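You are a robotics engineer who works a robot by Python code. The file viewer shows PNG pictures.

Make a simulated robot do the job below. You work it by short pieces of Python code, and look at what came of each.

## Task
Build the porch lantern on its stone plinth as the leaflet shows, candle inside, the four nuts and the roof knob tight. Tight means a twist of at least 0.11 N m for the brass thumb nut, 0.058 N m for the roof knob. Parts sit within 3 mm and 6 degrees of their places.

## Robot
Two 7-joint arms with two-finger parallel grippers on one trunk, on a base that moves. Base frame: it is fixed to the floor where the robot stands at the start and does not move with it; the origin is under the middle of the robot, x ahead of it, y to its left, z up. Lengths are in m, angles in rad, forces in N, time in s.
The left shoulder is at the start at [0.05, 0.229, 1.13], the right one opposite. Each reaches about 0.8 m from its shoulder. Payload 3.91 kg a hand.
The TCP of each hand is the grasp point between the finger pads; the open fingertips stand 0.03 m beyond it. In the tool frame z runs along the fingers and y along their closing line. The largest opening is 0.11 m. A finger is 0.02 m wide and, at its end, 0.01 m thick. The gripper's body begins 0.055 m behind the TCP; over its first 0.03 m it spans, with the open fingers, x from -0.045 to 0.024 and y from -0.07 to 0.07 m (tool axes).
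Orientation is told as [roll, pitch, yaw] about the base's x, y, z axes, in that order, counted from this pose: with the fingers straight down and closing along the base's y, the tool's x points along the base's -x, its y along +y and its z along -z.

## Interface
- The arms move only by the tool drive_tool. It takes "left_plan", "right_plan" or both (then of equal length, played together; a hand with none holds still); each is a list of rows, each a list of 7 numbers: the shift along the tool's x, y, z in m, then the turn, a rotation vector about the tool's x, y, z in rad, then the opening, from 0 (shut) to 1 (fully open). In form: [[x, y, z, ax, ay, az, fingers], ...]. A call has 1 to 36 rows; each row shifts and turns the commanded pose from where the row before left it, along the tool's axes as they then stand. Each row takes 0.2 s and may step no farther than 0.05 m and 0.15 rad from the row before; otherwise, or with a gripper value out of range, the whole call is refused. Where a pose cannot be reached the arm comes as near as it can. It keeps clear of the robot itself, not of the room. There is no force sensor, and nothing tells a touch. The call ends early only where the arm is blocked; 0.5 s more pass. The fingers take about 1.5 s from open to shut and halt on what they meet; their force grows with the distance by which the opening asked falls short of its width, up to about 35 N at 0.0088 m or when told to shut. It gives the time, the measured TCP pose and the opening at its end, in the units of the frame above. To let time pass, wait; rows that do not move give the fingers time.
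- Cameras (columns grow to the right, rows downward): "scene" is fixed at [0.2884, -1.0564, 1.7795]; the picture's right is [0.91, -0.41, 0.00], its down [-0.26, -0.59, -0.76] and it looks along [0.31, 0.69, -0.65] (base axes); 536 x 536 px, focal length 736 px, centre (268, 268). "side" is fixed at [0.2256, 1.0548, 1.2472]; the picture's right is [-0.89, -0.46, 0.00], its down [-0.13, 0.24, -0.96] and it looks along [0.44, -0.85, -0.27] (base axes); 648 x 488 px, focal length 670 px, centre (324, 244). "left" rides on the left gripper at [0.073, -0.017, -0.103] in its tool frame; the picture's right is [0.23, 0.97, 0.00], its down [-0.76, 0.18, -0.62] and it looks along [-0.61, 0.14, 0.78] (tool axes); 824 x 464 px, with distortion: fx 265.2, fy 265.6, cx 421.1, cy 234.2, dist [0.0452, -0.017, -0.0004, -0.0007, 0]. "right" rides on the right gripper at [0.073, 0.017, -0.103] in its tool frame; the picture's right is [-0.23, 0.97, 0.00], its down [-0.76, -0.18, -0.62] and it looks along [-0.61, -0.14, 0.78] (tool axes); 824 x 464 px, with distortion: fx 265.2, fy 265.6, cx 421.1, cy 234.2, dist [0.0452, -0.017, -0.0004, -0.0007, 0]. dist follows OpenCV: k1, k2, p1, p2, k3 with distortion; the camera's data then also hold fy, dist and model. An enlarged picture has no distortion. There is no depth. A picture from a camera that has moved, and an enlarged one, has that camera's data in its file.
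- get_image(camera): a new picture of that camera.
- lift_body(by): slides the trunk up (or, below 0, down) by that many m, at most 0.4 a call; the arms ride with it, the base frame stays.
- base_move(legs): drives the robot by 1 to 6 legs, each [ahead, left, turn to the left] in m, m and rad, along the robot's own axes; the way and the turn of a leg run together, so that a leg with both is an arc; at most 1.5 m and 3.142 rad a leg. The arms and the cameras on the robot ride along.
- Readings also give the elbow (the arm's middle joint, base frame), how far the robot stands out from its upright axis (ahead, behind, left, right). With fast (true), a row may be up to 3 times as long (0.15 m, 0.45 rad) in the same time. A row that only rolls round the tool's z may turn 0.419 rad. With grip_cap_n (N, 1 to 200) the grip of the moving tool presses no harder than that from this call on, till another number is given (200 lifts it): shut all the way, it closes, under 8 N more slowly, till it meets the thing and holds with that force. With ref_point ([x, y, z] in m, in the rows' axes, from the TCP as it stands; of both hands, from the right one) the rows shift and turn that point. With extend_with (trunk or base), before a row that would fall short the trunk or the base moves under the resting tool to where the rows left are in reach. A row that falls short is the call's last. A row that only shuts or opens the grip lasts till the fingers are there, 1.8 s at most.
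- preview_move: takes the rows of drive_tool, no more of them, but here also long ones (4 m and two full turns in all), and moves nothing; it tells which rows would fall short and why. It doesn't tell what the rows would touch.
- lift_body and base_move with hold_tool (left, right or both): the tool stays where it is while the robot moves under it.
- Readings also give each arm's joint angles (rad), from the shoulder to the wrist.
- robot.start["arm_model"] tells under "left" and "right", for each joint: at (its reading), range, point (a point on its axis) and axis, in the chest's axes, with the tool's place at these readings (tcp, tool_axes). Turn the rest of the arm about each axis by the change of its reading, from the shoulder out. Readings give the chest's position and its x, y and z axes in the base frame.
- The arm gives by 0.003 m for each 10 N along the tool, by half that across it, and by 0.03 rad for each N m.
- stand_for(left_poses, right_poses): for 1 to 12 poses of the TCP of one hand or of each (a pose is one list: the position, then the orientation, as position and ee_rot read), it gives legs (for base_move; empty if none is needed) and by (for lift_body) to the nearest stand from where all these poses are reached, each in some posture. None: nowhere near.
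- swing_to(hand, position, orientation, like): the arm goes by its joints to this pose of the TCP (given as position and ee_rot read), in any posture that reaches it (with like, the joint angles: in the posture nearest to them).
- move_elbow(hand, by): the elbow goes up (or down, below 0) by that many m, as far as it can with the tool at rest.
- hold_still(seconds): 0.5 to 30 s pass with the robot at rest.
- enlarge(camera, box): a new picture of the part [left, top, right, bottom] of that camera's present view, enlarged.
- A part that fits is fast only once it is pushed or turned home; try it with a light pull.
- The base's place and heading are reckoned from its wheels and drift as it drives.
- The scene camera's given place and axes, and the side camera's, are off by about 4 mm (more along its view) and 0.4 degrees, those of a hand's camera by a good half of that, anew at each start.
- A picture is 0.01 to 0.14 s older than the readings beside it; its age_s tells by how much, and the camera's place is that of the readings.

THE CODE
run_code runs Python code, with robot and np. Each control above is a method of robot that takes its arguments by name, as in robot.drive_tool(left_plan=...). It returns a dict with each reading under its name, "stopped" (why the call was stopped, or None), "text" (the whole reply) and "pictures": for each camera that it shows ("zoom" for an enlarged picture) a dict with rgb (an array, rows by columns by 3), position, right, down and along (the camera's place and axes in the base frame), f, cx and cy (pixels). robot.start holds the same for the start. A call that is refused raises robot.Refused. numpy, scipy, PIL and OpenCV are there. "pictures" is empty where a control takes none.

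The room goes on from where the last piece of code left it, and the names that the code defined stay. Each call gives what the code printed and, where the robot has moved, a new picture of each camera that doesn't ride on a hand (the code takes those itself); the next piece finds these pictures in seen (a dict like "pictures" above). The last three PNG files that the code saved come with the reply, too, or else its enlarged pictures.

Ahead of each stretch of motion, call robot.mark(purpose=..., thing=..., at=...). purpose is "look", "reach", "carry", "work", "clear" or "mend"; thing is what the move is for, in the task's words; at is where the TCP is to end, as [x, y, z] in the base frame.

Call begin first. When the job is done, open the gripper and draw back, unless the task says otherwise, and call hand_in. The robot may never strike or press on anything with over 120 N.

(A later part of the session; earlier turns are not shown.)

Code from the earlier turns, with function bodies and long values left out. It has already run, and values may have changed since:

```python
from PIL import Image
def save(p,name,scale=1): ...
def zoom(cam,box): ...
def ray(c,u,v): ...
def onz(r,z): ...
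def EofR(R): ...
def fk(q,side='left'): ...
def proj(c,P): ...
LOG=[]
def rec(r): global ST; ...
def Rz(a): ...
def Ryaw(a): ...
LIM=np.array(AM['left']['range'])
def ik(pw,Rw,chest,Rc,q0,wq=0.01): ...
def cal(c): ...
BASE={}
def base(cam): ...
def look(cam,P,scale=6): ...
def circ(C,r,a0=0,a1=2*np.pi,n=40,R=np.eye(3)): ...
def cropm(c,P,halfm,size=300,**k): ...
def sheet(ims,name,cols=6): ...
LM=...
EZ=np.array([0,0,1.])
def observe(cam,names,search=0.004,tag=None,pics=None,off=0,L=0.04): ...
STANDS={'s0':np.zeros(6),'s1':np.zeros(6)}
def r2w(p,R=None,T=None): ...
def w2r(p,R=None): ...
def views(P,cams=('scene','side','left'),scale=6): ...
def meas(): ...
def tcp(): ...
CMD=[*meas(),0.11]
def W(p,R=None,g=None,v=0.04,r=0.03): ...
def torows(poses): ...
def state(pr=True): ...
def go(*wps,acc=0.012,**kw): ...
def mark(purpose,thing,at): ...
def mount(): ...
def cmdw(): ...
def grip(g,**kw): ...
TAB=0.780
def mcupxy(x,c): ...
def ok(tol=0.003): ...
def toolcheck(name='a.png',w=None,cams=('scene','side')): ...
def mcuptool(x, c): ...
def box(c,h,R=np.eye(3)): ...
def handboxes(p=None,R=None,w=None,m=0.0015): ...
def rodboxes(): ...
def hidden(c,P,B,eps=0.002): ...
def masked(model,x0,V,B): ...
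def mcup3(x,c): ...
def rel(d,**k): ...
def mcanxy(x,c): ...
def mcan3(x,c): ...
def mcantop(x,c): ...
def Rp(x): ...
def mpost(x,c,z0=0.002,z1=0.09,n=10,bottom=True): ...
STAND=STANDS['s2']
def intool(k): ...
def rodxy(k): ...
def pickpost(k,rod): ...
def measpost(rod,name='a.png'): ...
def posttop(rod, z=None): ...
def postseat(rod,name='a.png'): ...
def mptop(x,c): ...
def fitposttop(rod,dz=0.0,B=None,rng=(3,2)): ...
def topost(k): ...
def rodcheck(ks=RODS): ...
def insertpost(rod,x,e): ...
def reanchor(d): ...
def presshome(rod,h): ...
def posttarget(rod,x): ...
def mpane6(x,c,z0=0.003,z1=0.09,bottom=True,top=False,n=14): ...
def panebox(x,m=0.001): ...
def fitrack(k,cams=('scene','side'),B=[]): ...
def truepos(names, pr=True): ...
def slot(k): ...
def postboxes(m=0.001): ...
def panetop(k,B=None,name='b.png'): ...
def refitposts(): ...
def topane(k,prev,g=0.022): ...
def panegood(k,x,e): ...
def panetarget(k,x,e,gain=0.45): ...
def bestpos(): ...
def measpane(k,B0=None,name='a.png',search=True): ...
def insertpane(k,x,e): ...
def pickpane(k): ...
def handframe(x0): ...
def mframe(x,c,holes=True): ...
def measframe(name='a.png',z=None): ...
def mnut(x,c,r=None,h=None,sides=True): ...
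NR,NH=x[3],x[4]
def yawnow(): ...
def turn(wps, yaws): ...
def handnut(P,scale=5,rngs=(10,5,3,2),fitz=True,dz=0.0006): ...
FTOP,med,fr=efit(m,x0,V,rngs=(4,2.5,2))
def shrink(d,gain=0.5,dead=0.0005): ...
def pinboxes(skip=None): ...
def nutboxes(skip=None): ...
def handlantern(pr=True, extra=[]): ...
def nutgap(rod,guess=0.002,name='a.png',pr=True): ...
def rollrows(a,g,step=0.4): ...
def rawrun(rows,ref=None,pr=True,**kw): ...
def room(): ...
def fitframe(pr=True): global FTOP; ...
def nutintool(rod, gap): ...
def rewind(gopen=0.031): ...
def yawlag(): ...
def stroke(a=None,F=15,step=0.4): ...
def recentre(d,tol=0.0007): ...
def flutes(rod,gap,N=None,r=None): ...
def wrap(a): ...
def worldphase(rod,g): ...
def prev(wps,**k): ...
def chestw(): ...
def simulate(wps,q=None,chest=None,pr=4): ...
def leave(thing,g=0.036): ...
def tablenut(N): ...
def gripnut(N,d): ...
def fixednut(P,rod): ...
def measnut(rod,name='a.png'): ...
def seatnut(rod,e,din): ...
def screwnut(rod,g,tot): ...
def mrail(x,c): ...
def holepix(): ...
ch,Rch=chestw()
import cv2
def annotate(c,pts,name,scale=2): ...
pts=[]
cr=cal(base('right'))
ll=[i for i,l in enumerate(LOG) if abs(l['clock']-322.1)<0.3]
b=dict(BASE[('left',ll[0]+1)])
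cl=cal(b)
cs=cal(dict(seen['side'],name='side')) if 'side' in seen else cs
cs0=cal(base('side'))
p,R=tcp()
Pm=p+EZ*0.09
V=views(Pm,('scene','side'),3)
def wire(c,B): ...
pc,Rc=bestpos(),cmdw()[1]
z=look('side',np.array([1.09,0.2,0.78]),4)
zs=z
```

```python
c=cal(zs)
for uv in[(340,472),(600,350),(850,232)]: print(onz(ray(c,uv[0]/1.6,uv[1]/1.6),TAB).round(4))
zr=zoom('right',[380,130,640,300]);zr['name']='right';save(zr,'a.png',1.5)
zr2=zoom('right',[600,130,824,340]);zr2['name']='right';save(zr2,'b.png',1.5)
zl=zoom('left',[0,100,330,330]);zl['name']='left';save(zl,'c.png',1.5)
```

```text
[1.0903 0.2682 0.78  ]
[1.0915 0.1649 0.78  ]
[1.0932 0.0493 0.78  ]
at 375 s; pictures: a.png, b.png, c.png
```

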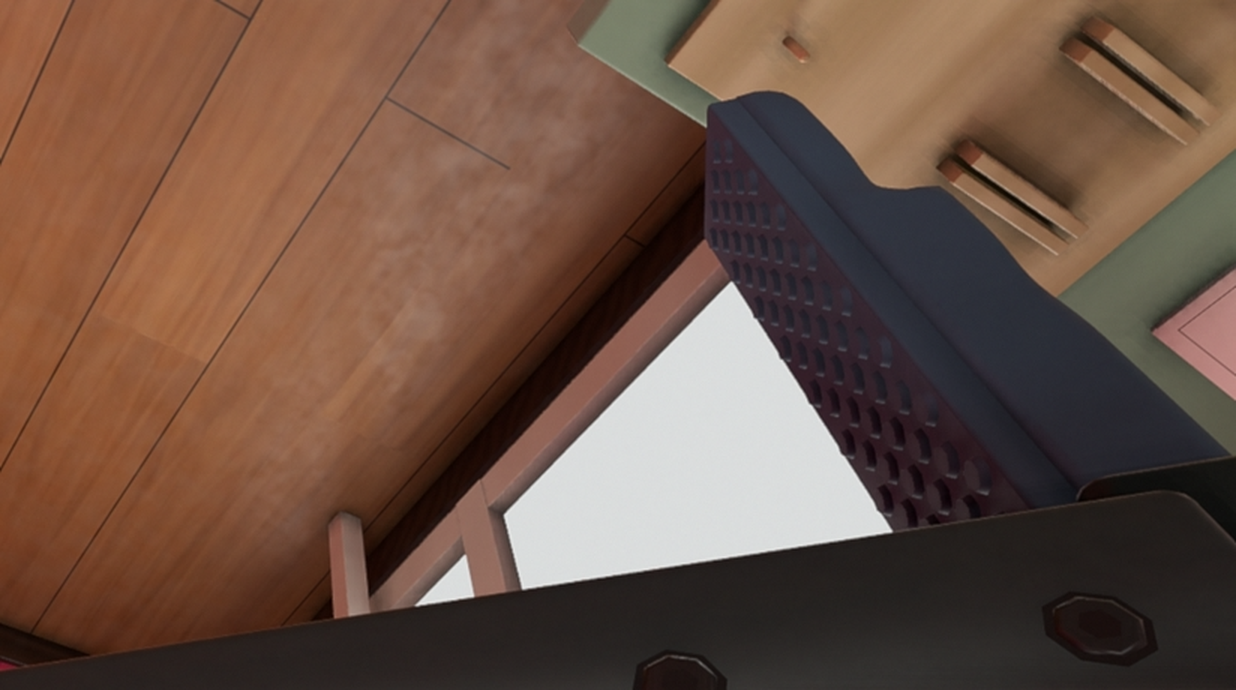

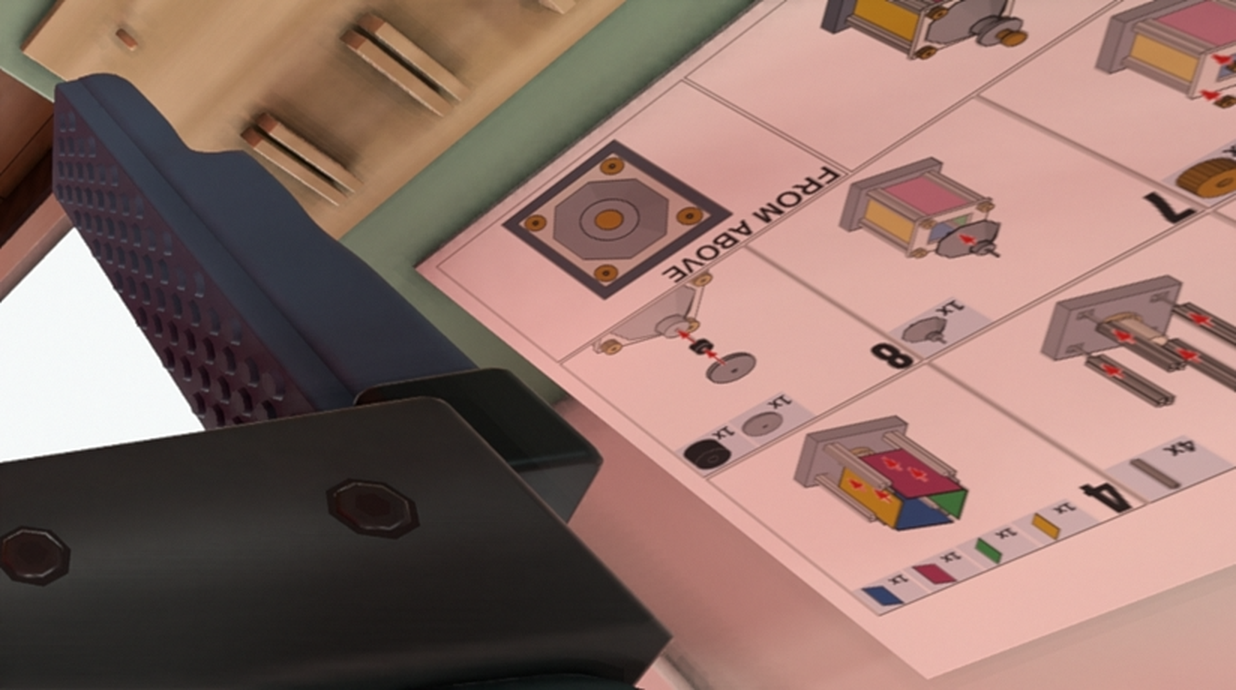

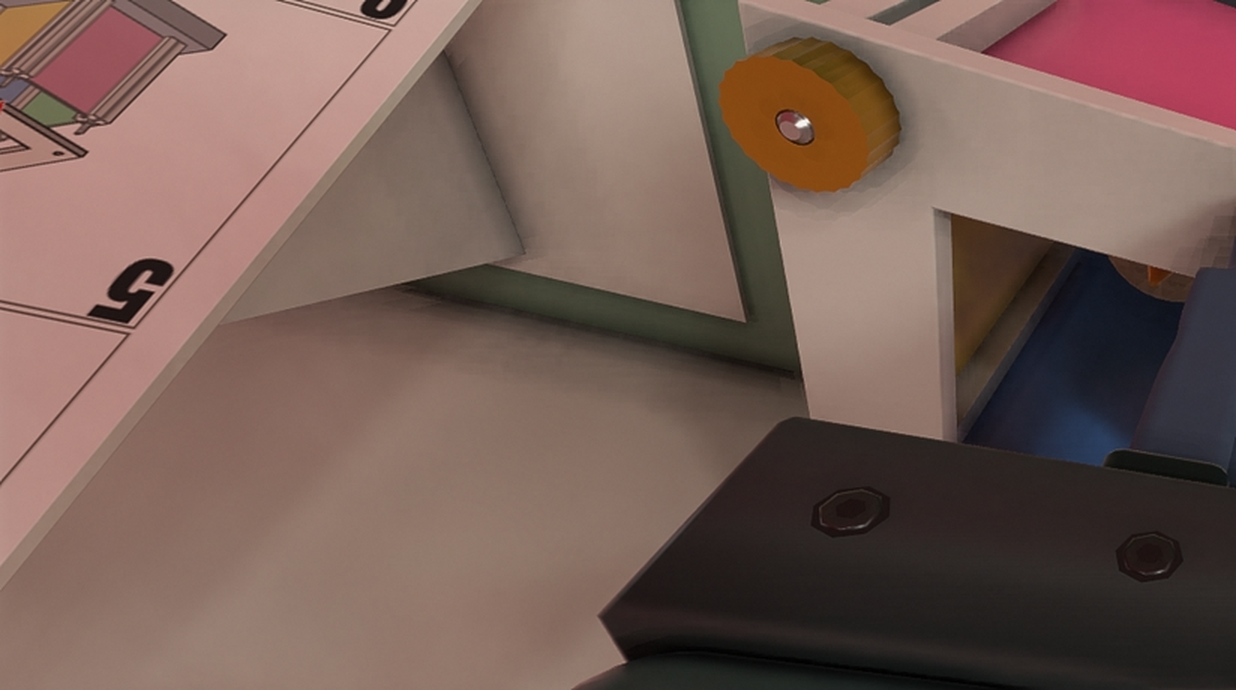

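```python
c=cal(zr);img=zr['rgb'].astype(float)
g_=np.clip((img/255)**0.45*330-20,0,255).astype(np.uint8);Image.fromarray(g_).resize((1236,696)).save('a.png')
for uv in[(700,180),(640,243),(520,385),(400,518),(372,552),(310,618)]: print('skirt foot',uv,onz(ray(c,uv[0]/1.5,uv[1]/1.5),0).round(4))
for uv in[(700,145),(628,235),(367,528)]: print('plank',uv,onz(ray(c,uv[0]/1.5,uv[1]/1.5),0).round(4))
for uv in[(700,243),(483,480),(372,597)]: print('frame foot',uv,[onz(ray(c,uv[0]/1.5,uv[1]/1.5),z).round(3) for z in(0.08,0.1)])
print('table corner',onz(ray(c,578/1.5,43/1.5),TAB).round(4))
c=cal(zl)
for uv in[(420,288),(600,332),(795,378)]: print('back edge',onz(ray(c,uv[0]/1.5,uv[1]/1.5),TAB).round(4))
c=cal(zr2)
for uv in[(560,402),(745,0),(416,267)]: print('back edge r',onz(ray(c,uv[0]/1.5,uv[1]/1.5),TAB).round(4))
z=zoom('side',[280,60,500,260]);z['name']='side';save(z,'b.png',1.5);zs2=z
```

```text
skirt foot (700, 180) [ 1.0998 -0.7091  0.    ]
skirt foot (640, 243) [ 1.0974 -0.8173 -0.    ]
skirt foot (520, 385) [ 1.1105 -1.0854  0.    ]
skirt foot (400, 518) [ 1.1148 -1.3977  0.    ]
skirt foot (372, 552) [ 1.1199 -1.486   0.    ]
skirt foot (310, 618) [ 1.119  -1.6793  0.    ]
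plank (700, 145) [ 1.065  -0.6741  0.    ]
plank (628, 235) [ 1.0753 -0.8165  0.    ]
plank (367, 528) [ 1.0813 -1.444   0.    ]
frame foot (700, 243) [array([ 1.112, -0.756,  0.08 ]), array([ 1.099, -0.751,  0.1  ])]
frame foot (483, 480) [array([ 1.125, -1.212,  0.08 ]), array([ 1.111, -1.2  ,  0.1  ])]
frame foot (372, 597) [array([ 1.128, -1.508,  0.08 ]), array([ 1.114, -1.491,  0.1  ])]
table corner [ 0.5145 -0.5343  0.78  ]
back edge [ 1.0981 -0.2025  0.78  ]
back edge [ 1.0995 -0.134   0.78  ]
back edge [ 1.1    -0.0532  0.78  ]
back edge r [ 1.1141 -0.5111  0.78  ]
back edge r [ 0.8858 -0.2907  0.78  ]
back edge r [ 0.8981 -0.4931  0.78  ]
at 375 s; pictures: a.png, b.png
```

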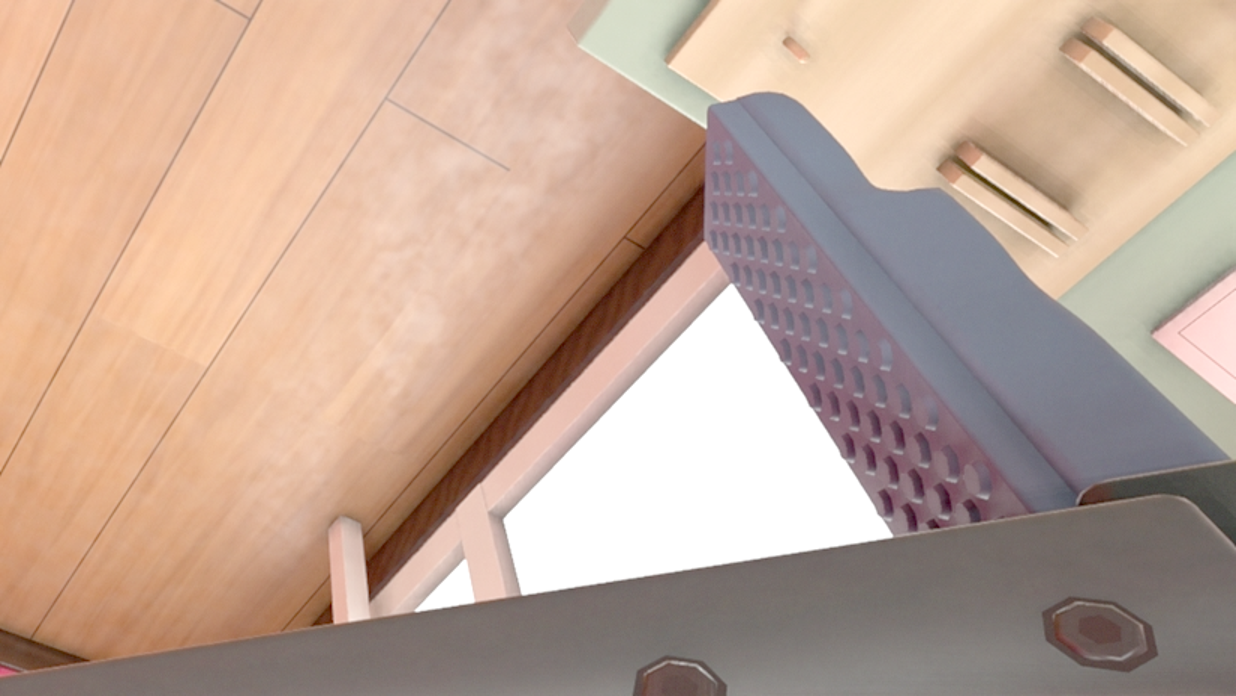

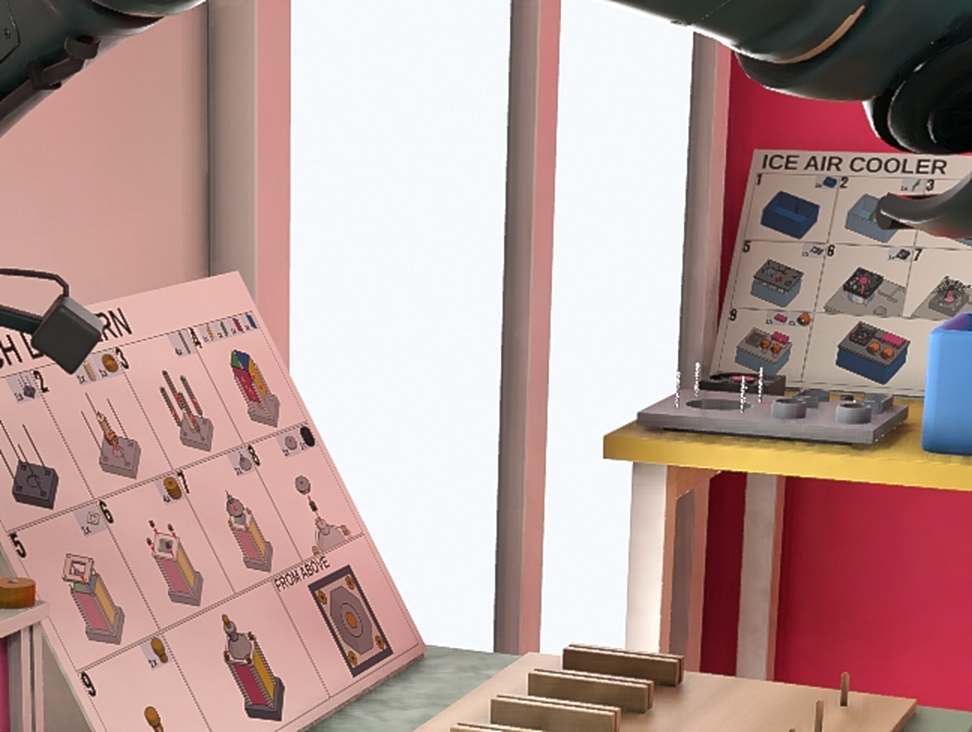

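```python
tg={'nut4':([1.036,0.2035,0.812],5.88),'rodB':([0.968,0.169,0.985],5.6),'roof':([0.693,0.038,0.85],1.6),'top':([0.919,0.118,1.06],1.6),'spacer':([0.839,0.23,0.812],1.2),'disc':([0.577,0.053,0.811],1.2),'knob':([1.04,0.004,0.828],0.0)}
def best_ik(P,yw,ch,Rc):
    best=None
    for q0 in([0.8,1.9,-1.3,1.6,-1.3,1.1,0],[1.2,2.2,-2.5,2.1,-2.3,0.5,0],[0.3,1.5,-1,1,-1.3,1.3,0],[-0.3,2.0,-1,1.5,-1,1.0,0],[0.5,2.4,-2,2.3,-2,0.5,0]):
        for q7 in(-2.5,0,2.5):
            q0[6]=q7;q,e,er,pts=ik(P,Ryaw(yw),ch,Rc,q0)
            mg=np.minimum(q-LIM[:,0],LIM[:,1]-q).min();s=e*100+er*10-min(mg,0.3)
            if best is None or s<best[0]: best=(s,q,e,er,pts,mg)
    return best[1:]
for h in(-1.1,-1.35):
  for zc in(1.17,1.27):
    ch=np.array([0.247,0.085-(0.229*np.cos(h)+0.05*np.sin(h)),zc]);Rc=Rz(h);print('--',h,ch.round(3),(ch+Rc@[0.05,0.229,0]).round(3))
    for k,(P,yw) in tg.items():
        q,e,er,pts,mg=best_ik(P,yw,ch,Rc);print(k,q.round(2),round(e*1000,1),round(er,3),'margin',round(mg,2),'elbow',pts[3].round(2))
print(fk(ST['left_joint angles'])[2].round(3))
```

```text
-- -1.1 [0.247 0.026 1.17 ] [0.474 0.085 1.17 ]
nut4 [ 1.03  1.44 -2.02  0.54 -0.69  1.07  2.71] 0.1 0.0 margin 0.29 elbow [0.77 0.18 1.13]
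rodB [ 0.09  2.15 -1.07  1.35 -0.61  0.99  2.66] 0.0 0.0 margin 0.34 elbow [0.71 0.21 1.33]
roof [ 0.78  1.9  -1.53  2.4  -1.98  0.92  0.2 ] 0.0 0.0 margin 0.12 elbow [0.72 0.27 1.23]
top [ 0.89  2.07 -1.01  1.6  -1.26  1.51 -0.83] 0.0 0.0 margin 0.49 elbow [0.68 0.3  1.26]
spacer [ 0.78  2.04 -1.86  1.72 -1.2   0.55 -1.42] 0.0 0.0 margin 0.53 elbow [0.69 0.29 1.25]
disc [-0.73  1.68 -0.44  2.48 -2.58  0.87  0.47] 30.4 0.038 margin 0.03 elbow [0.76 0.2  1.18]
knob [ 0.86  1.2  -0.99  0.64 -1.64  1.32 -2.66] 0.0 0.0 margin 0.34 elbow [0.77 0.12 1.09]
-- -1.1 [0.247 0.026 1.27 ] [0.474 0.085 1.27 ]
nut4 [ 0.48  1.13 -1.39  0.13 -0.75  1.05  2.58] 17.1 0.032 margin 0.1 elbow [0.75 0.14 1.14]
rodB [-0.03  1.95 -1.04  1.3  -0.64  0.81  2.67] 0.0 0.0 margin 0.33 elbow [0.74 0.21 1.37]
roof [ 0.75  1.63 -1.76  2.17 -2.26  0.76  0.4 ] 0.0 0.0 margin 0.35 elbow [0.75 0.23 1.27]
top [ 0.88  2.01 -1.27  1.63 -1.3   1.22 -0.82] 0.0 0.0 margin 0.56 elbow [0.69 0.29 1.35]
spacer [ 0.43  1.7  -1.82  1.49 -0.74  0.27 -1.72] 0.0 0.0 margin 0.74 elbow [0.74 0.24 1.29]
disc [-0.12  1.37 -1.15  2.28  0.36 -0.96 -2.71] 0.0 0.0 margin 0.23 elbow [0.74 0.22 1.19]
knob [ 0.87  0.9  -1.16  0.13 -1.46  1.13 -2.93] 10.3 0.02 margin 0.08 elbow [0.75 0.05 1.14]
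-- -1.35 [0.247 0.084 1.17 ] [0.481 0.085 1.17 ]
nut4 [-0.37  1.6  -1.2   0.64  0.    0.96  2.53] 0.0 0.0 margin 0.47 elbow [0.79 0.15 1.16]
rodB [ 0.3   2.25 -1.49  1.39 -0.47  0.93  2.58] 0.0 0.0 margin 0.32 elbow [0.72 0.19 1.34]
roof [ 0.74  2.06 -1.66  2.42 -2.02  0.76  0.34] 0.0 0.0 margin 0.09 elbow [0.74 0.23 1.26]
top [ 1.27  2.26 -1.27  1.64 -1.38  1.63 -0.78] 0.0 0.0 margin 0.3 elbow [0.69 0.31 1.23]
spacer [ 0.92  2.21 -2.14  1.75 -1.1   0.47 -1.46] 0.0 0.0 margin 0.36 elbow [0.7  0.28 1.27]
disc [-0.69  1.77 -0.64  2.48 -2.77  0.75  0.87] 34.1 0.041 margin 0.03 elbow [0.79 0.11 1.2 ]
knob [ 0.4   1.46 -0.9   0.73 -1.25  1.17 -2.64] 0.0 0.0 margin 0.37 elbow [0.79 0.12 1.13]
-- -1.35 [0.247 0.084 1.27 ] [0.481 0.085 1.27 ]
nut4 [ 0.14  1.17 -2.44  0.13 -2.38 -1.05 -0.67] 12.0 0.023 margin 0.1 elbow [0.76 0.14 1.14]
rodB [ 0.23  2.03 -1.56  1.34 -0.36  0.73  2.52] 0.0 0.0 margin 0.49 elbow [0.75 0.17 1.39]
roof [ 0.36  1.73 -1.55  2.19 -2.4   0.58  0.73] 0.0 0.0 margin 0.33 elbow [0.78 0.16 1.3 ]
top [ 0.99  2.24 -1.51  1.67 -1.23  1.14 -0.83] 0.0 0.0 margin 0.32 elbow [0.7  0.28 1.37]
spacer [-0.3   1.69 -1.51  1.52 -2.17 -0.29  0.03] 0.0 0.0 margin 0.69 elbow [0.79 0.15 1.29]
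disc [-0.23  1.41 -1.12  2.29  0.27 -0.91 -2.41] 0.0 0.0 margin 0.22 elbow [0.78 0.16 1.2 ]
knob [ 0.6   1.08 -0.97  0.13 -1.32  1.12 -2.92] 5.1 0.01 margin 0.08 elbow [0.76 0.04 1.14]
[[ 0.05   0.165  0.   ]
 [ 0.05   0.229  0.   ]
 [ 0.025  0.316  0.022]
 [-0.015  0.526  0.065]
 [ 0.061  0.576  0.028]
 [ 0.233  0.642 -0.059]
 [ 0.233  0.642 -0.114]]
at 375 s; pictures: none, as the robot has not moved
```

```python
def vprev(seq,chn,h):
    ch,Rc=chestw();Q=Rc@Rz(h).T
    poses=[(ch+Q@(np.array(P)-chn),Q@(Ryaw(y) if np.isscalar(y) else y),0.04) for P,y in seq]
    return robot.preview_move(left_plan=torows(poses))['text']
for h in(-1.1,-1.35):
  for ys in(0.085,0.13):
    def chn(z): return np.array([0.247,ys-(0.229*np.cos(h)+0.05*np.sin(h)),z])
    print('---',h,ys)
    print('nut4',vprev([([0.88,0.17,1.03],0.1),([0.92,0.19,1.03],2.0),([0.97,0.2,1.03],4.0),([1.035,0.204,1.0],5.88),([1.036,0.2035,0.812],5.88)],chn(1.17),h))
    print('disc',vprev([([0.92,0.12,1.06],0.5),([0.75,0.08,1.0],1.0),([0.577,0.053,0.87],1.2),([0.577,0.053,0.811],1.2)],chn(1.275),h))
    print('roof',vprev([([0.92,0.12,1.06],0.5),([0.75,0.08,1.0],1.0),([0.693,0.038,0.85],1.2)],chn(1.17),h))
    print('knob',vprev([([0.92,0.12,1.09],0.5),([1.04,0.004,1.05],0.0),([1.04,0.004,0.828],0.0)],chn(1.17),h))
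```

```text
--- -1.1 0.085
nut4 every row is in reach
disc every row is in reach
roof every row is in reach
knob every row is in reach
--- -1.1 0.13
nut4 every row is in reach
disc every row is in reach
roof every row is in reach
knob every row is in reach
--- -1.35 0.085
nut4 every row is in reach
disc every row is in reach
roof every row is in reach
knob every row is in reach
--- -1.35 0.13
nut4 every row is in reach
disc every row is in reach
roof every row is in reach
knob every row is in reach
at 375 s; pictures: scene, side
```

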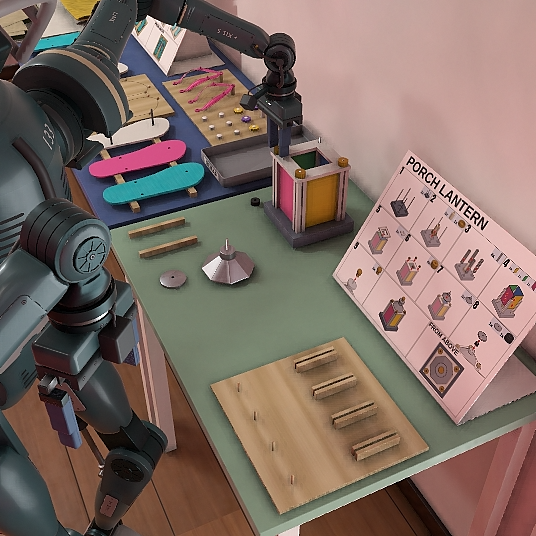

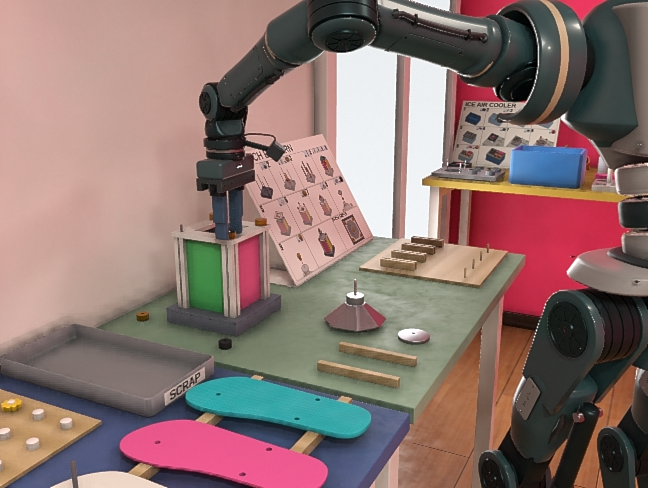

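```python
h=-1.3
for ys in(0.10,0.14):
  for z in(1.19,1.21,1.23,1.25):
    chn=np.array([0.247,ys-(0.229*np.cos(h)+0.05*np.sin(h)),z]);print('---',ys,z)
    print('nut4',vprev([([0.88,0.17,1.03],0.1),([0.92,0.19,1.03],2.0),([0.97,0.2,1.03],4.0),([1.035,0.204,1.0],5.88),([1.036,0.2035,0.812],5.88)],chn,h)[:150])
    print('disc',vprev([([0.92,0.12,1.06],0.5),([0.75,0.08,1.0],1.0),([0.6,0.053,0.85],1.2),([0.577,0.053,0.83],1.2),([0.577,0.053,0.811],1.2)],chn,h)[:150])
    print('knob',vprev([([0.92,0.12,1.09],0.5),([1.04,0.004,1.05],0.0),([1.04,0.004,0.828],0.0)],chn,h)[:150])
```

```text
--- 0.1 1.19
nut4 every row is in reach
disc left hand would fall short: row 3, 4, 5 (row 3: joint 4 at its end (1 is at the shoulder); short by 0.137 m and 0.122 rad; the last pose is in reach w
knob every row is in reach
--- 0.1 1.21
nut4 every row is in reach
disc left hand would fall short: row 3, 4, 5 (row 3: joint 4 at its end (1 is at the shoulder); short by 0.117 m and 0.122 rad; another posture of the arm 
knob every row is in reach
--- 0.1 1.23
nut4 every row is in reach
disc left hand would fall short: row 3 (row 3: joint 4 at its end (1 is at the shoulder); short by 0.065 m and 0.052 rad; another posture of the arm reache
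knob every row is in reach
--- 0.1 1.25
nut4 left hand would fall short: row 5 (row 5: the arm is stretched; short by 0.015 m and 0.0 rad; the last pose is in reach with the trunk moved by -0.05 
disc every row is in reach
knob every row is in reach
--- 0.14 1.19
nut4 every row is in reach
disc left hand would fall short: row 3, 4, 5 (row 3: joint 4 at its end (1 is at the shoulder); short by 0.114 m and 0.122 rad; another posture of the arm 
knob every row is in reach
--- 0.14 1.21
nut4 every row is in reach
disc left hand would fall short: row 3, 4 (row 3: joint 4 at its end (1 is at the shoulder); short by 0.085 m and 0.07 rad; another posture of the arm reac
knob every row is in reach
--- 0.14 1.23
nut4 every row is in reach
disc every row is in reach
knob left hand would fall short: row 3 (row 3: the arm is stretched; short by 0.006 m and 0.0 rad; the last pose is in reach with the trunk moved by -0.05 
--- 0.14 1.25
nut4 every row is in reach
disc every row is in reach
knob left hand would fall short: row 3 (row 3: the arm is stretched; short by 0.022 m and 0.0 rad; the last pose is in reach with the trunk moved by -0.05
at 375 s; pictures: scene, side
```

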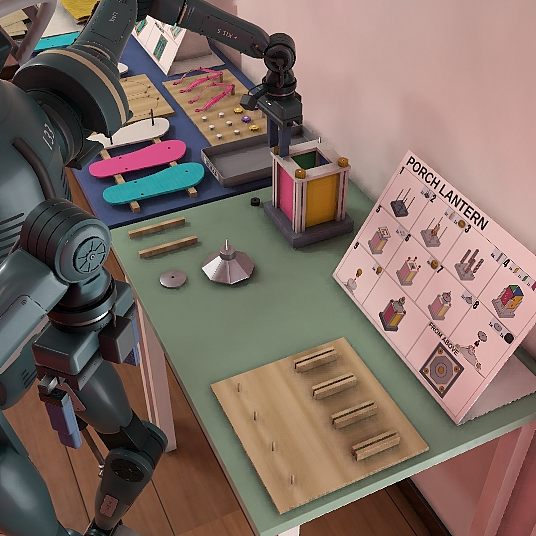

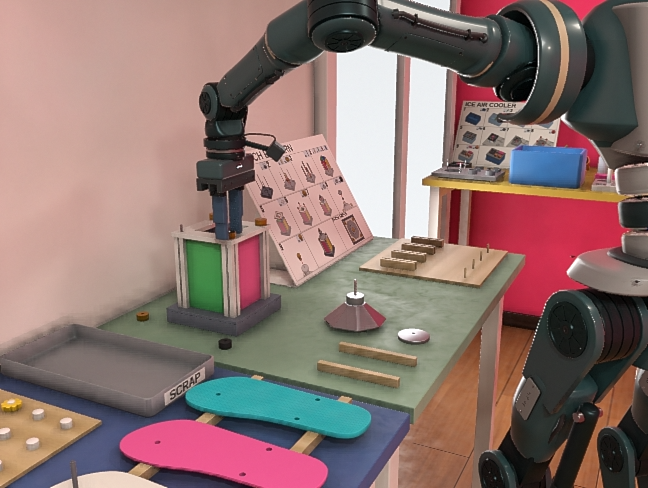

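```python
p0=cmdw()[0];go(W(p0+[0,0,0.03],v=0.025,r=0.015),W(p0+[0.005,0.01,0.06],v=0.03))
ch,Rc=chestw();h0=np.arctan2(Rc[1,0],Rc[0,0]);h1=-1.3;goal=np.array([0.244,0.127]);th=h1-h0
dl=Rz(h0)[:2,:2].T@(goal-ch[:2]);A=np.array([[np.sin(th),-(1-np.cos(th))],[1-np.cos(th),np.sin(th)]])/th;ab=np.linalg.solve(A,dl);print(h0,ab,th)
mark('reach','brass thumb nut',[1.036,0.2035,0.812])
r=rec(robot.base_move(legs=[[float(ab[0]),float(ab[1]),float(th)]],hold_tool='left'));print(r['text'])
CMD[0],CMD[1]=meas();state()
```

```text
t 376.5 tcp [0.8731 0.1771 1.0414] rpy [0.0002 0.0016 0.0923] | off cmd mm [1.24 0.45 1.34] mrad [ 0.   1.6 -4.7] rd [-0.1 -0.7  0.3] grip 0.0356 q [ 0.85  2.   -1.19  1.58 -1.28  1.29 -2.66] chest z 1.2297
-0.800881898922478 [-0.2122  0.1174] -0.4991181010775221
clock: 382.0
left_position: [0.8598, 0.2076, 1.042]
left_ee_rot: [0.003, 0.0, 0.136]
left_grip_width: 0.0356
left_joint angles: [0.911, 2.33, -1.436, 1.861, -1.222, 1.114, -2.271]
left_elbow: [0.6456, 0.374, 1.3576]
right_position: [0.1346, -0.2743, 1.1864]
right_ee_rot: [0.0, 0.001, -1.253]
right_grip_width: 0.1102
right_joint angles: [1.581, 0.937, -1.068, 2.11, -1.285, 2.0, -1.904]
right_elbow: [-0.1345, -0.2498, 1.2478]
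trunk travel left (down, up): [-0.454, 0.049]
robot x, y, heading: [0.2328, 0.1307, -1.252]
stands out: [0.399, 0.295, 0.666, 0.537]
chest position: [0.234, 0.1305, 1.2343]
chest axes: [[0.3111, -0.9504, -0.0001], [0.9504, 0.3111, 0.0003], [-0.0003, -0.0002, 1.0]]
t 382.0 tcp [0.8723 0.1878 1.0419] rpy [ 0.0016 -0.0009  0.1069] | off cmd mm [0. 0. 0.] mrad [0. 0. 0.] rd [-0.4  0.7  0.2] grip 0.0356 q [ 0.91  2.33 -1.44  1.86 -1.22  1.11 -2.27] chest z 1.2343
at 382 s; pictures: scene, side
```

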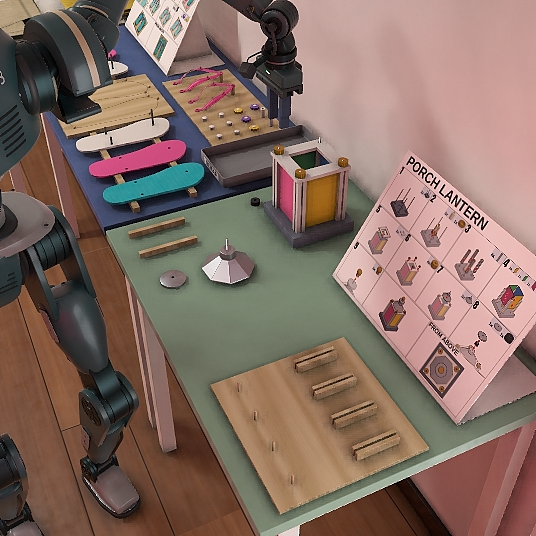

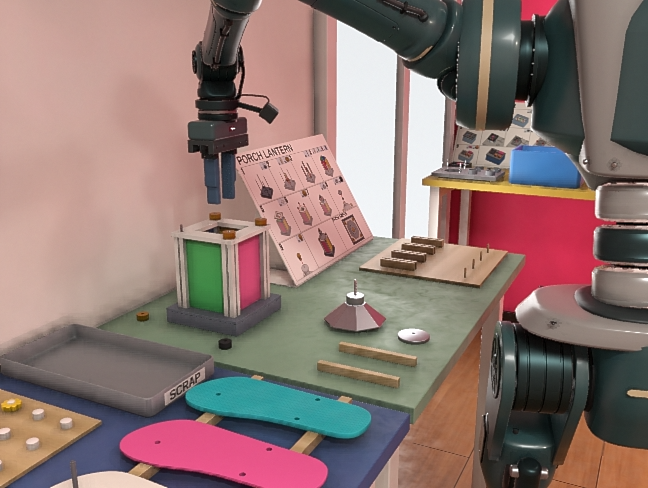

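```python
c=cal(base('left'));pts=[(np.vstack([circ(np.r_[rodxy(k),FTOP[2]+NH],NR,n=20)[0] for k in('rodA','rodC','rodD')]+[circ(LM['spacer'],0.01,n=20)[0],circ(LM['disc'],0.025,n=20)[0],circ(LM['nut4'],NR,n=20)[0]]),(0,255,0))]
annotate(c,pts,'a.png',1.6)
```

```text
at 382 s; pictures: a.png
```

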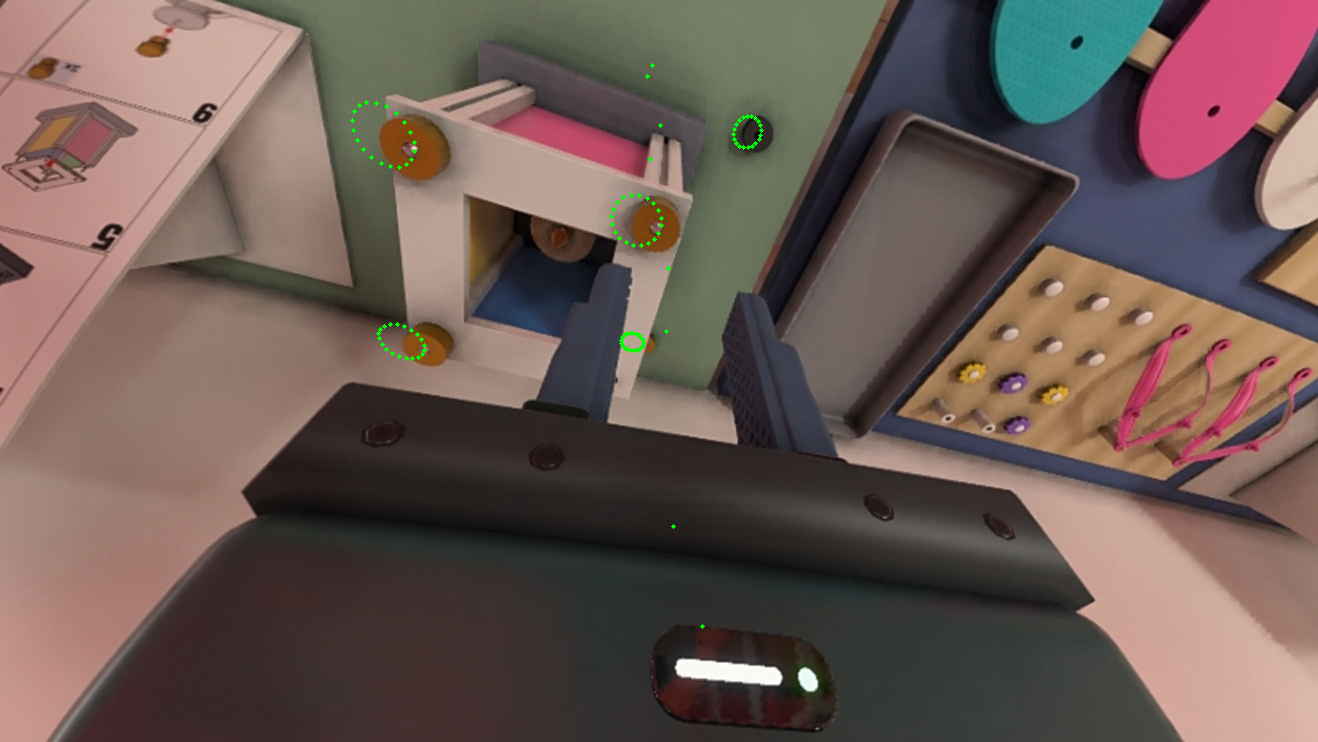

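```python
CUR='s3';STAND=STAND.copy();STANDS[CUR]=STAND
def setstand(pt,yaw,rd=None):
    # make the reading rd (position, yaw in world as now reckoned) map onto pt, yaw
    global STAND
    p,R=tcp() if rd is None else rd
    pr_,Rr=w2r(p,R);dy=wrap2(yaw-EofR(R)[2]);S=STAND.copy();S[5]+=dy
    S[:2]+=(np.array(pt)-r2w(pr_,T=S))[:2];STAND=S;STANDS[CUR]=S
wrap2=lambda a:(a+np.pi)%(2*np.pi)-np.pi
setstand([0.872,0.177,1.04],0.094)
for it in range(3):
    pt,Rt,(V,m,y)=handlantern();setstand(pt,EofR(Rt)[2]);print(pt,EofR(Rt),STAND)
pt,Rt,(V,m,y)=handlantern()
sheet([cropm(c,FTOP[:3],0.085,500,pts=m(y,c)[0]) for c in V[:2]],'b.png')
toolcheck('a.png');state();print(chestw(),r2w(ST['left_position']))
n,ims=observe('left',['spacer'],0.004,tag=CUR)
```

```text
true-cmd [0.33 1.7  0.15] yaw read err 3.2 0.2 0.9
[0.8723 0.1787 1.042 ] [ 0.0016 -0.0009  0.0908] [ 0.0027 -0.0253  0.     -0.0001  0.0001 -0.0458]
true-cmd [0.03 0.01 0.15] yaw read err 0.3 0.17 0.9
[0.8724 0.1787 1.042 ] [ 0.0016 -0.0009  0.0906] [ 0.0026 -0.0252  0.     -0.0001  0.0001 -0.046 ]
true-cmd [-0.    0.01  0.15] yaw read err -0.1 0.17 0.91
[0.8724 0.1787 1.042 ] [ 0.0016 -0.0009  0.0907] [ 0.0027 -0.0252  0.     -0.0001  0.0001 -0.0459]
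true-cmd [0.   0.   0.15] yaw read err 0.1 0.18 0.91
t 382.0 tcp [0.8724 0.1787 1.0419] rpy [ 0.0016 -0.0009  0.0907] | off cmd mm [0. 0. 0.] mrad [0. 0. 0.] rd [-0.4  0.7  0.2] grip 0.0356 q [ 0.91  2.33 -1.44  1.86 -1.22  1.11 -2.27] chest z 1.2343
(array([0.2433, 0.1311, 1.2344]), array([[ 0.2672,  0.9637, -0.0003],
       [-0.9637,  0.2672, -0.0001],
       [-0.    ,  0.0002,  1.    ]])) [0.8719 0.1794 1.042 ]
left spacer [ 0.15 -0.22  0.  ] r 2.98 0.05 1.0
at 382 s; pictures: b.png, a.png
```

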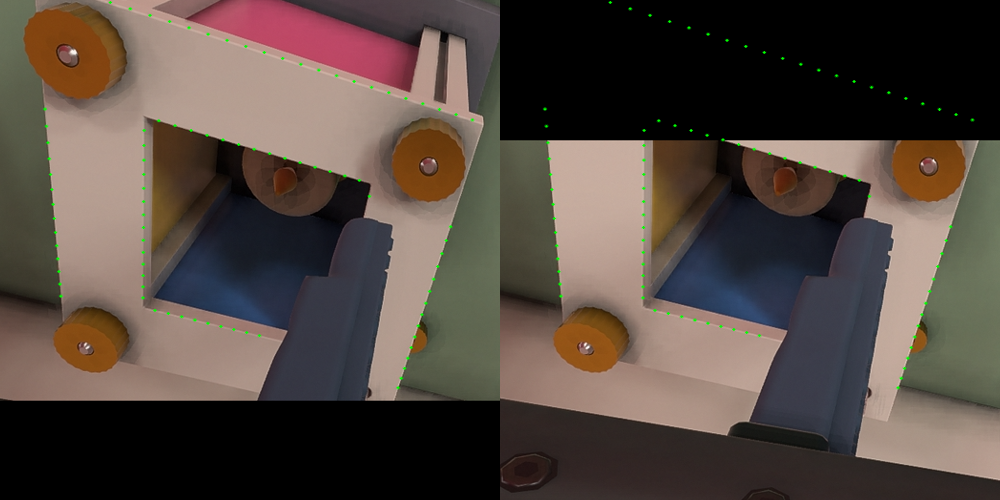

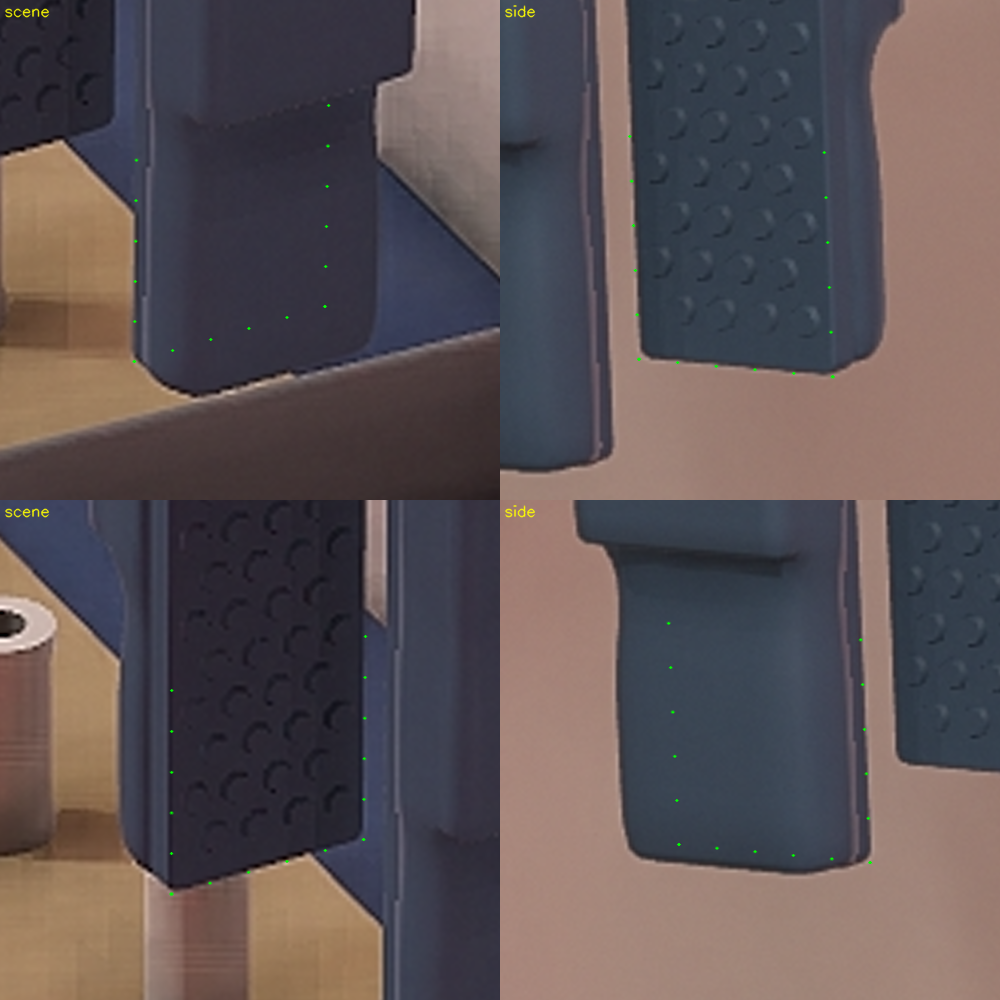

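```python
N=LM['nut4'];Y4=2*np.pi-0.39;tx=-np.array([np.cos(Y4),np.sin(Y4),0]);G4=N+tx*0.006;print(N,G4)
p0=cmdw()[0]
wps=[W([0.905,0.19,1.04],1.9,r=0.1),W([0.94,0.20,1.035],3.7,r=0.1),W([0.975,0.208,1.025],5.0,0.042,r=0.1),W([1.02,0.212,1.01],Y4)]
q=simulate(wps,pr=6);print(prev(wps))
ch,Rc=chestw()
for z in(0.96,0.9,0.85,0.812):
    q,e,er,pts=ik([*G4[:2],z],Ryaw(Y4),ch-EZ*0.045,Rc,q,wq=0.05);print(z,q.round(2),round(e*1000,1),pts[3].round(3),pts[5].round(3))
```

```text
[1.043  0.2011 0.791 ] [1.0374 0.2034 0.791 ]
0 [0.873 0.179 1.042] [ 0.91  2.33 -1.43  1.86 -1.22  1.11 -2.25] 0.0 0.0 elbow [0.67 0.36 1.36]
6 [0.886 0.183 1.041] [ 0.8   2.31 -1.42  1.8  -1.14  1.05 -1.6 ] 0.0 0.0 elbow [0.67 0.34 1.37]
12 [0.901 0.189 1.04 ] [ 0.65  2.3  -1.4   1.73 -1.    0.98 -0.86] 0.0 0.0 elbow [0.68 0.32 1.39]
18 [0.917 0.193 1.038] [ 0.48  2.29 -1.39  1.65 -0.83  0.9  -0.16] 0.0 0.0 elbow [0.69 0.29 1.4 ]
24 [0.933 0.198 1.036] [ 0.29  2.27 -1.37  1.57 -0.61  0.85  0.51] 0.0 0.0 elbow [0.71 0.26 1.41]
30 [0.953 0.203 1.031] [ 0.08  2.24 -1.35  1.47 -0.35  0.83  1.16] 0.0 0.0 elbow [0.72 0.22 1.41]
36 [0.978 0.208 1.024] [-0.13  2.19 -1.33  1.33 -0.09  0.86  1.81] 0.0 0.0 elbow [0.74 0.19 1.4 ]
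42 [1.016 0.212 1.011] [-0.37  2.08 -1.25  1.08  0.11  0.96  2.49] 0.0 0.0 elbow [0.76 0.17 1.36]
44 [1.02  0.212 1.01 ] [-0.4   2.06 -1.24  1.05  0.13  0.98  2.56] 0.0 0.0 elbow [0.76 0.17 1.35]
(45, 'every row is in reach')
0.96 [-0.47  2.   -1.15  0.92  0.1   1.04  2.6 ] 0.1 [0.772 0.166 1.286] [1.037 0.203 1.15 ]
0.9 [-0.58  1.87 -0.97  0.85  0.    0.96  2.65] 0.1 [0.781 0.176 1.245] [1.037 0.203 1.09 ]
0.85 [-0.69  1.7  -0.66  0.75 -0.27  0.94  2.75] 0.4 [0.783 0.198 1.201] [1.037 0.204 1.04 ]
0.812 [-0.32  1.49 -0.61  0.62 -0.77  1.01  2.88] 0.6 [0.775 0.223 1.149] [1.037 0.204 1.002]
at 382 s; pictures: scene, side
```

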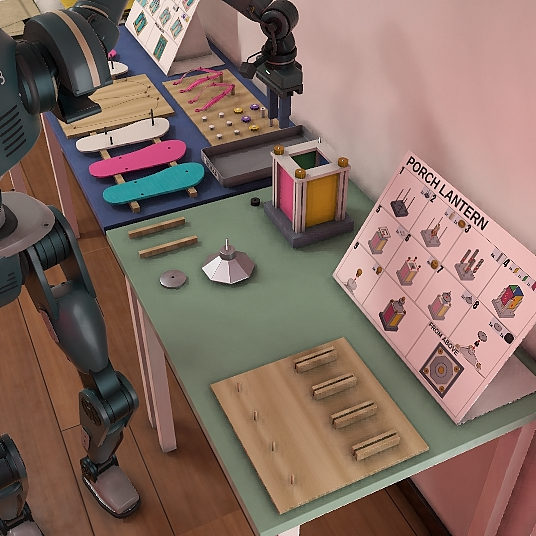

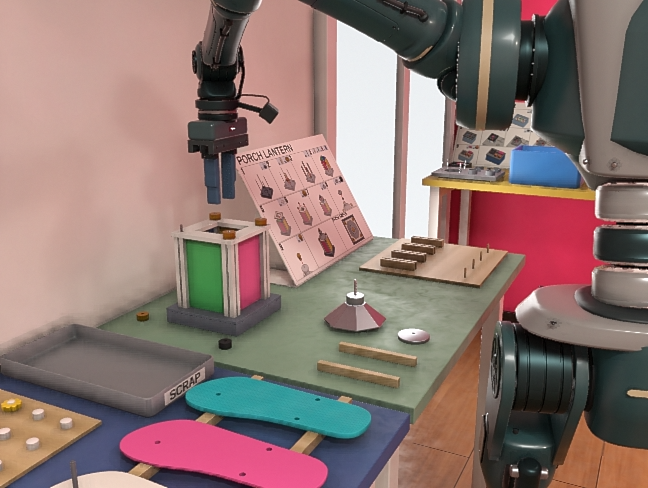

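```python
Y4=2*np.pi-0.43;tx=-np.array([np.cos(Y4),np.sin(Y4),0]);G4=N+tx*0.0065
wps=[W([0.905,0.192,1.042],1.8,r=0.1),W([0.94,0.205,1.042],3.5,r=0.1),W([0.975,0.22,1.042],4.6,0.042)]
print(prev(wps));go(*wps)
r=rec(robot.lift_body(by=-0.045));CMD[0]=CMD[0]+[0,0,-0.045];state()
wps=[W([1.005,0.225,0.985],5.3,r=0.05),W([1.03,0.215,0.96],Y4,r=0.02),W([G4[0]-0.002,G4[1]+0.004,0.915],v=0.025)]
print(prev(wps));simulate(wps)
```

```text
(36, 'every row is in reach')
t 389.4 tcp [0.9738 0.2189 1.0409] rpy [-0.0034  0.004  -1.687 ] | off cmd mm [-1.24 -1.12 -1.11] mrad [ 4.3  2.9 -3.9] rd [1.9 1.5 1.3] grip 0.0413 q [ 0.01  2.21 -1.38  1.33 -0.22  0.9   1.44] chest z 1.2345
t 390.5 tcp [0.9734 0.2193 0.9967] rpy [-0.0038  0.0026 -1.6881] | off cmd mm [-1.55 -0.65 -0.32] mrad [ 3.1  3.5 -4.9] rd [1.6 1.4 0.4] grip 0.0413 q [ 0.03  2.21 -1.38  1.33 -0.24  0.9   1.45] chest z 1.1904
(14, 'every row is in reach')
0 [0.976 0.22  0.997] [ 0.02  2.21 -1.38  1.33 -0.23  0.9   1.47] 0.0 0.0 elbow [0.73 0.21 1.36]
4 [0.994 0.223 0.99 ] [-0.09  2.15 -1.36  1.22 -0.11  0.93  1.8 ] 0.0 0.0 elbow [0.74 0.2  1.34]
8 [1.017 0.22  0.973] [-0.26  2.06 -1.29  1.07  0.01  0.98  2.28] 0.0 0.0 elbow [0.76 0.18 1.31]
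12 [1.034 0.209 0.92 ] [-0.46  1.91 -1.09  0.9  -0.01  0.97  2.6 ] 0.0 0.0 elbow [0.78 0.18 1.26]
13 [1.035 0.208 0.915] [-0.47  1.89 -1.06  0.89 -0.02  0.97  2.61] 0.0 0.0 elbow [0.78 0.18 1.26]
at 391 s; pictures: scene, side
```

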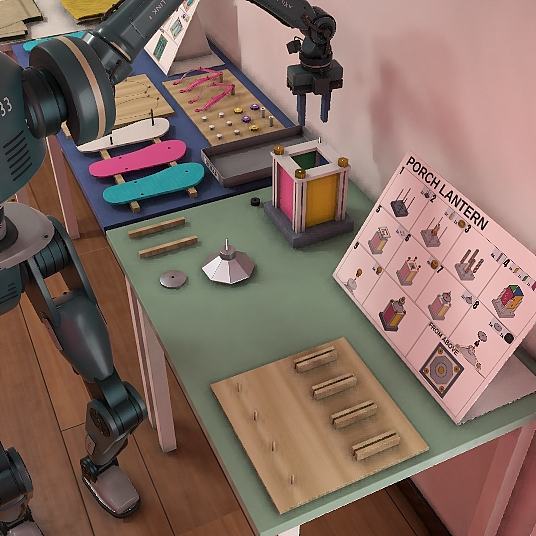

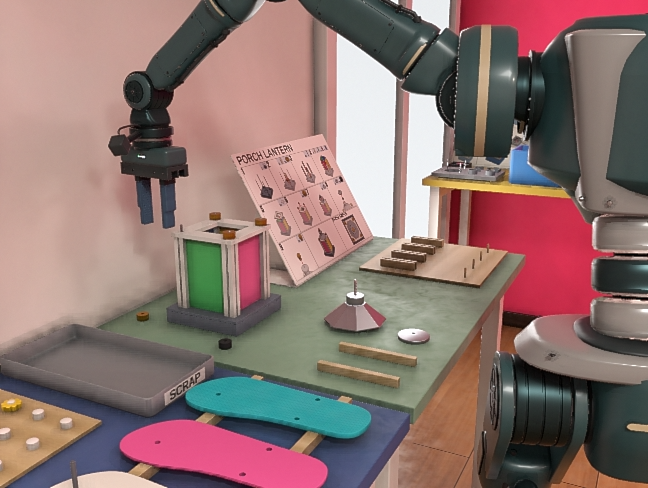

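```python
pt,Rt,_=handlantern();p,R=tcp();Pm=p+EZ*0.09
V=views(Pm,('scene','side'),4)
pc,Rc=bestpos(),cmdw()[1]
sheet([cropm(c,Pm,0.11,680,pts=wire(c,handboxes(pc,Rc,m=0)[-1:])) for c in V],'a.png');save(base('left'),'b.png',1.5)
```

```text
true-cmd [ 0.62 -1.97  0.17] yaw read err 7.9 0.28 0.85
at 391 s; pictures: a.png, b.png
```

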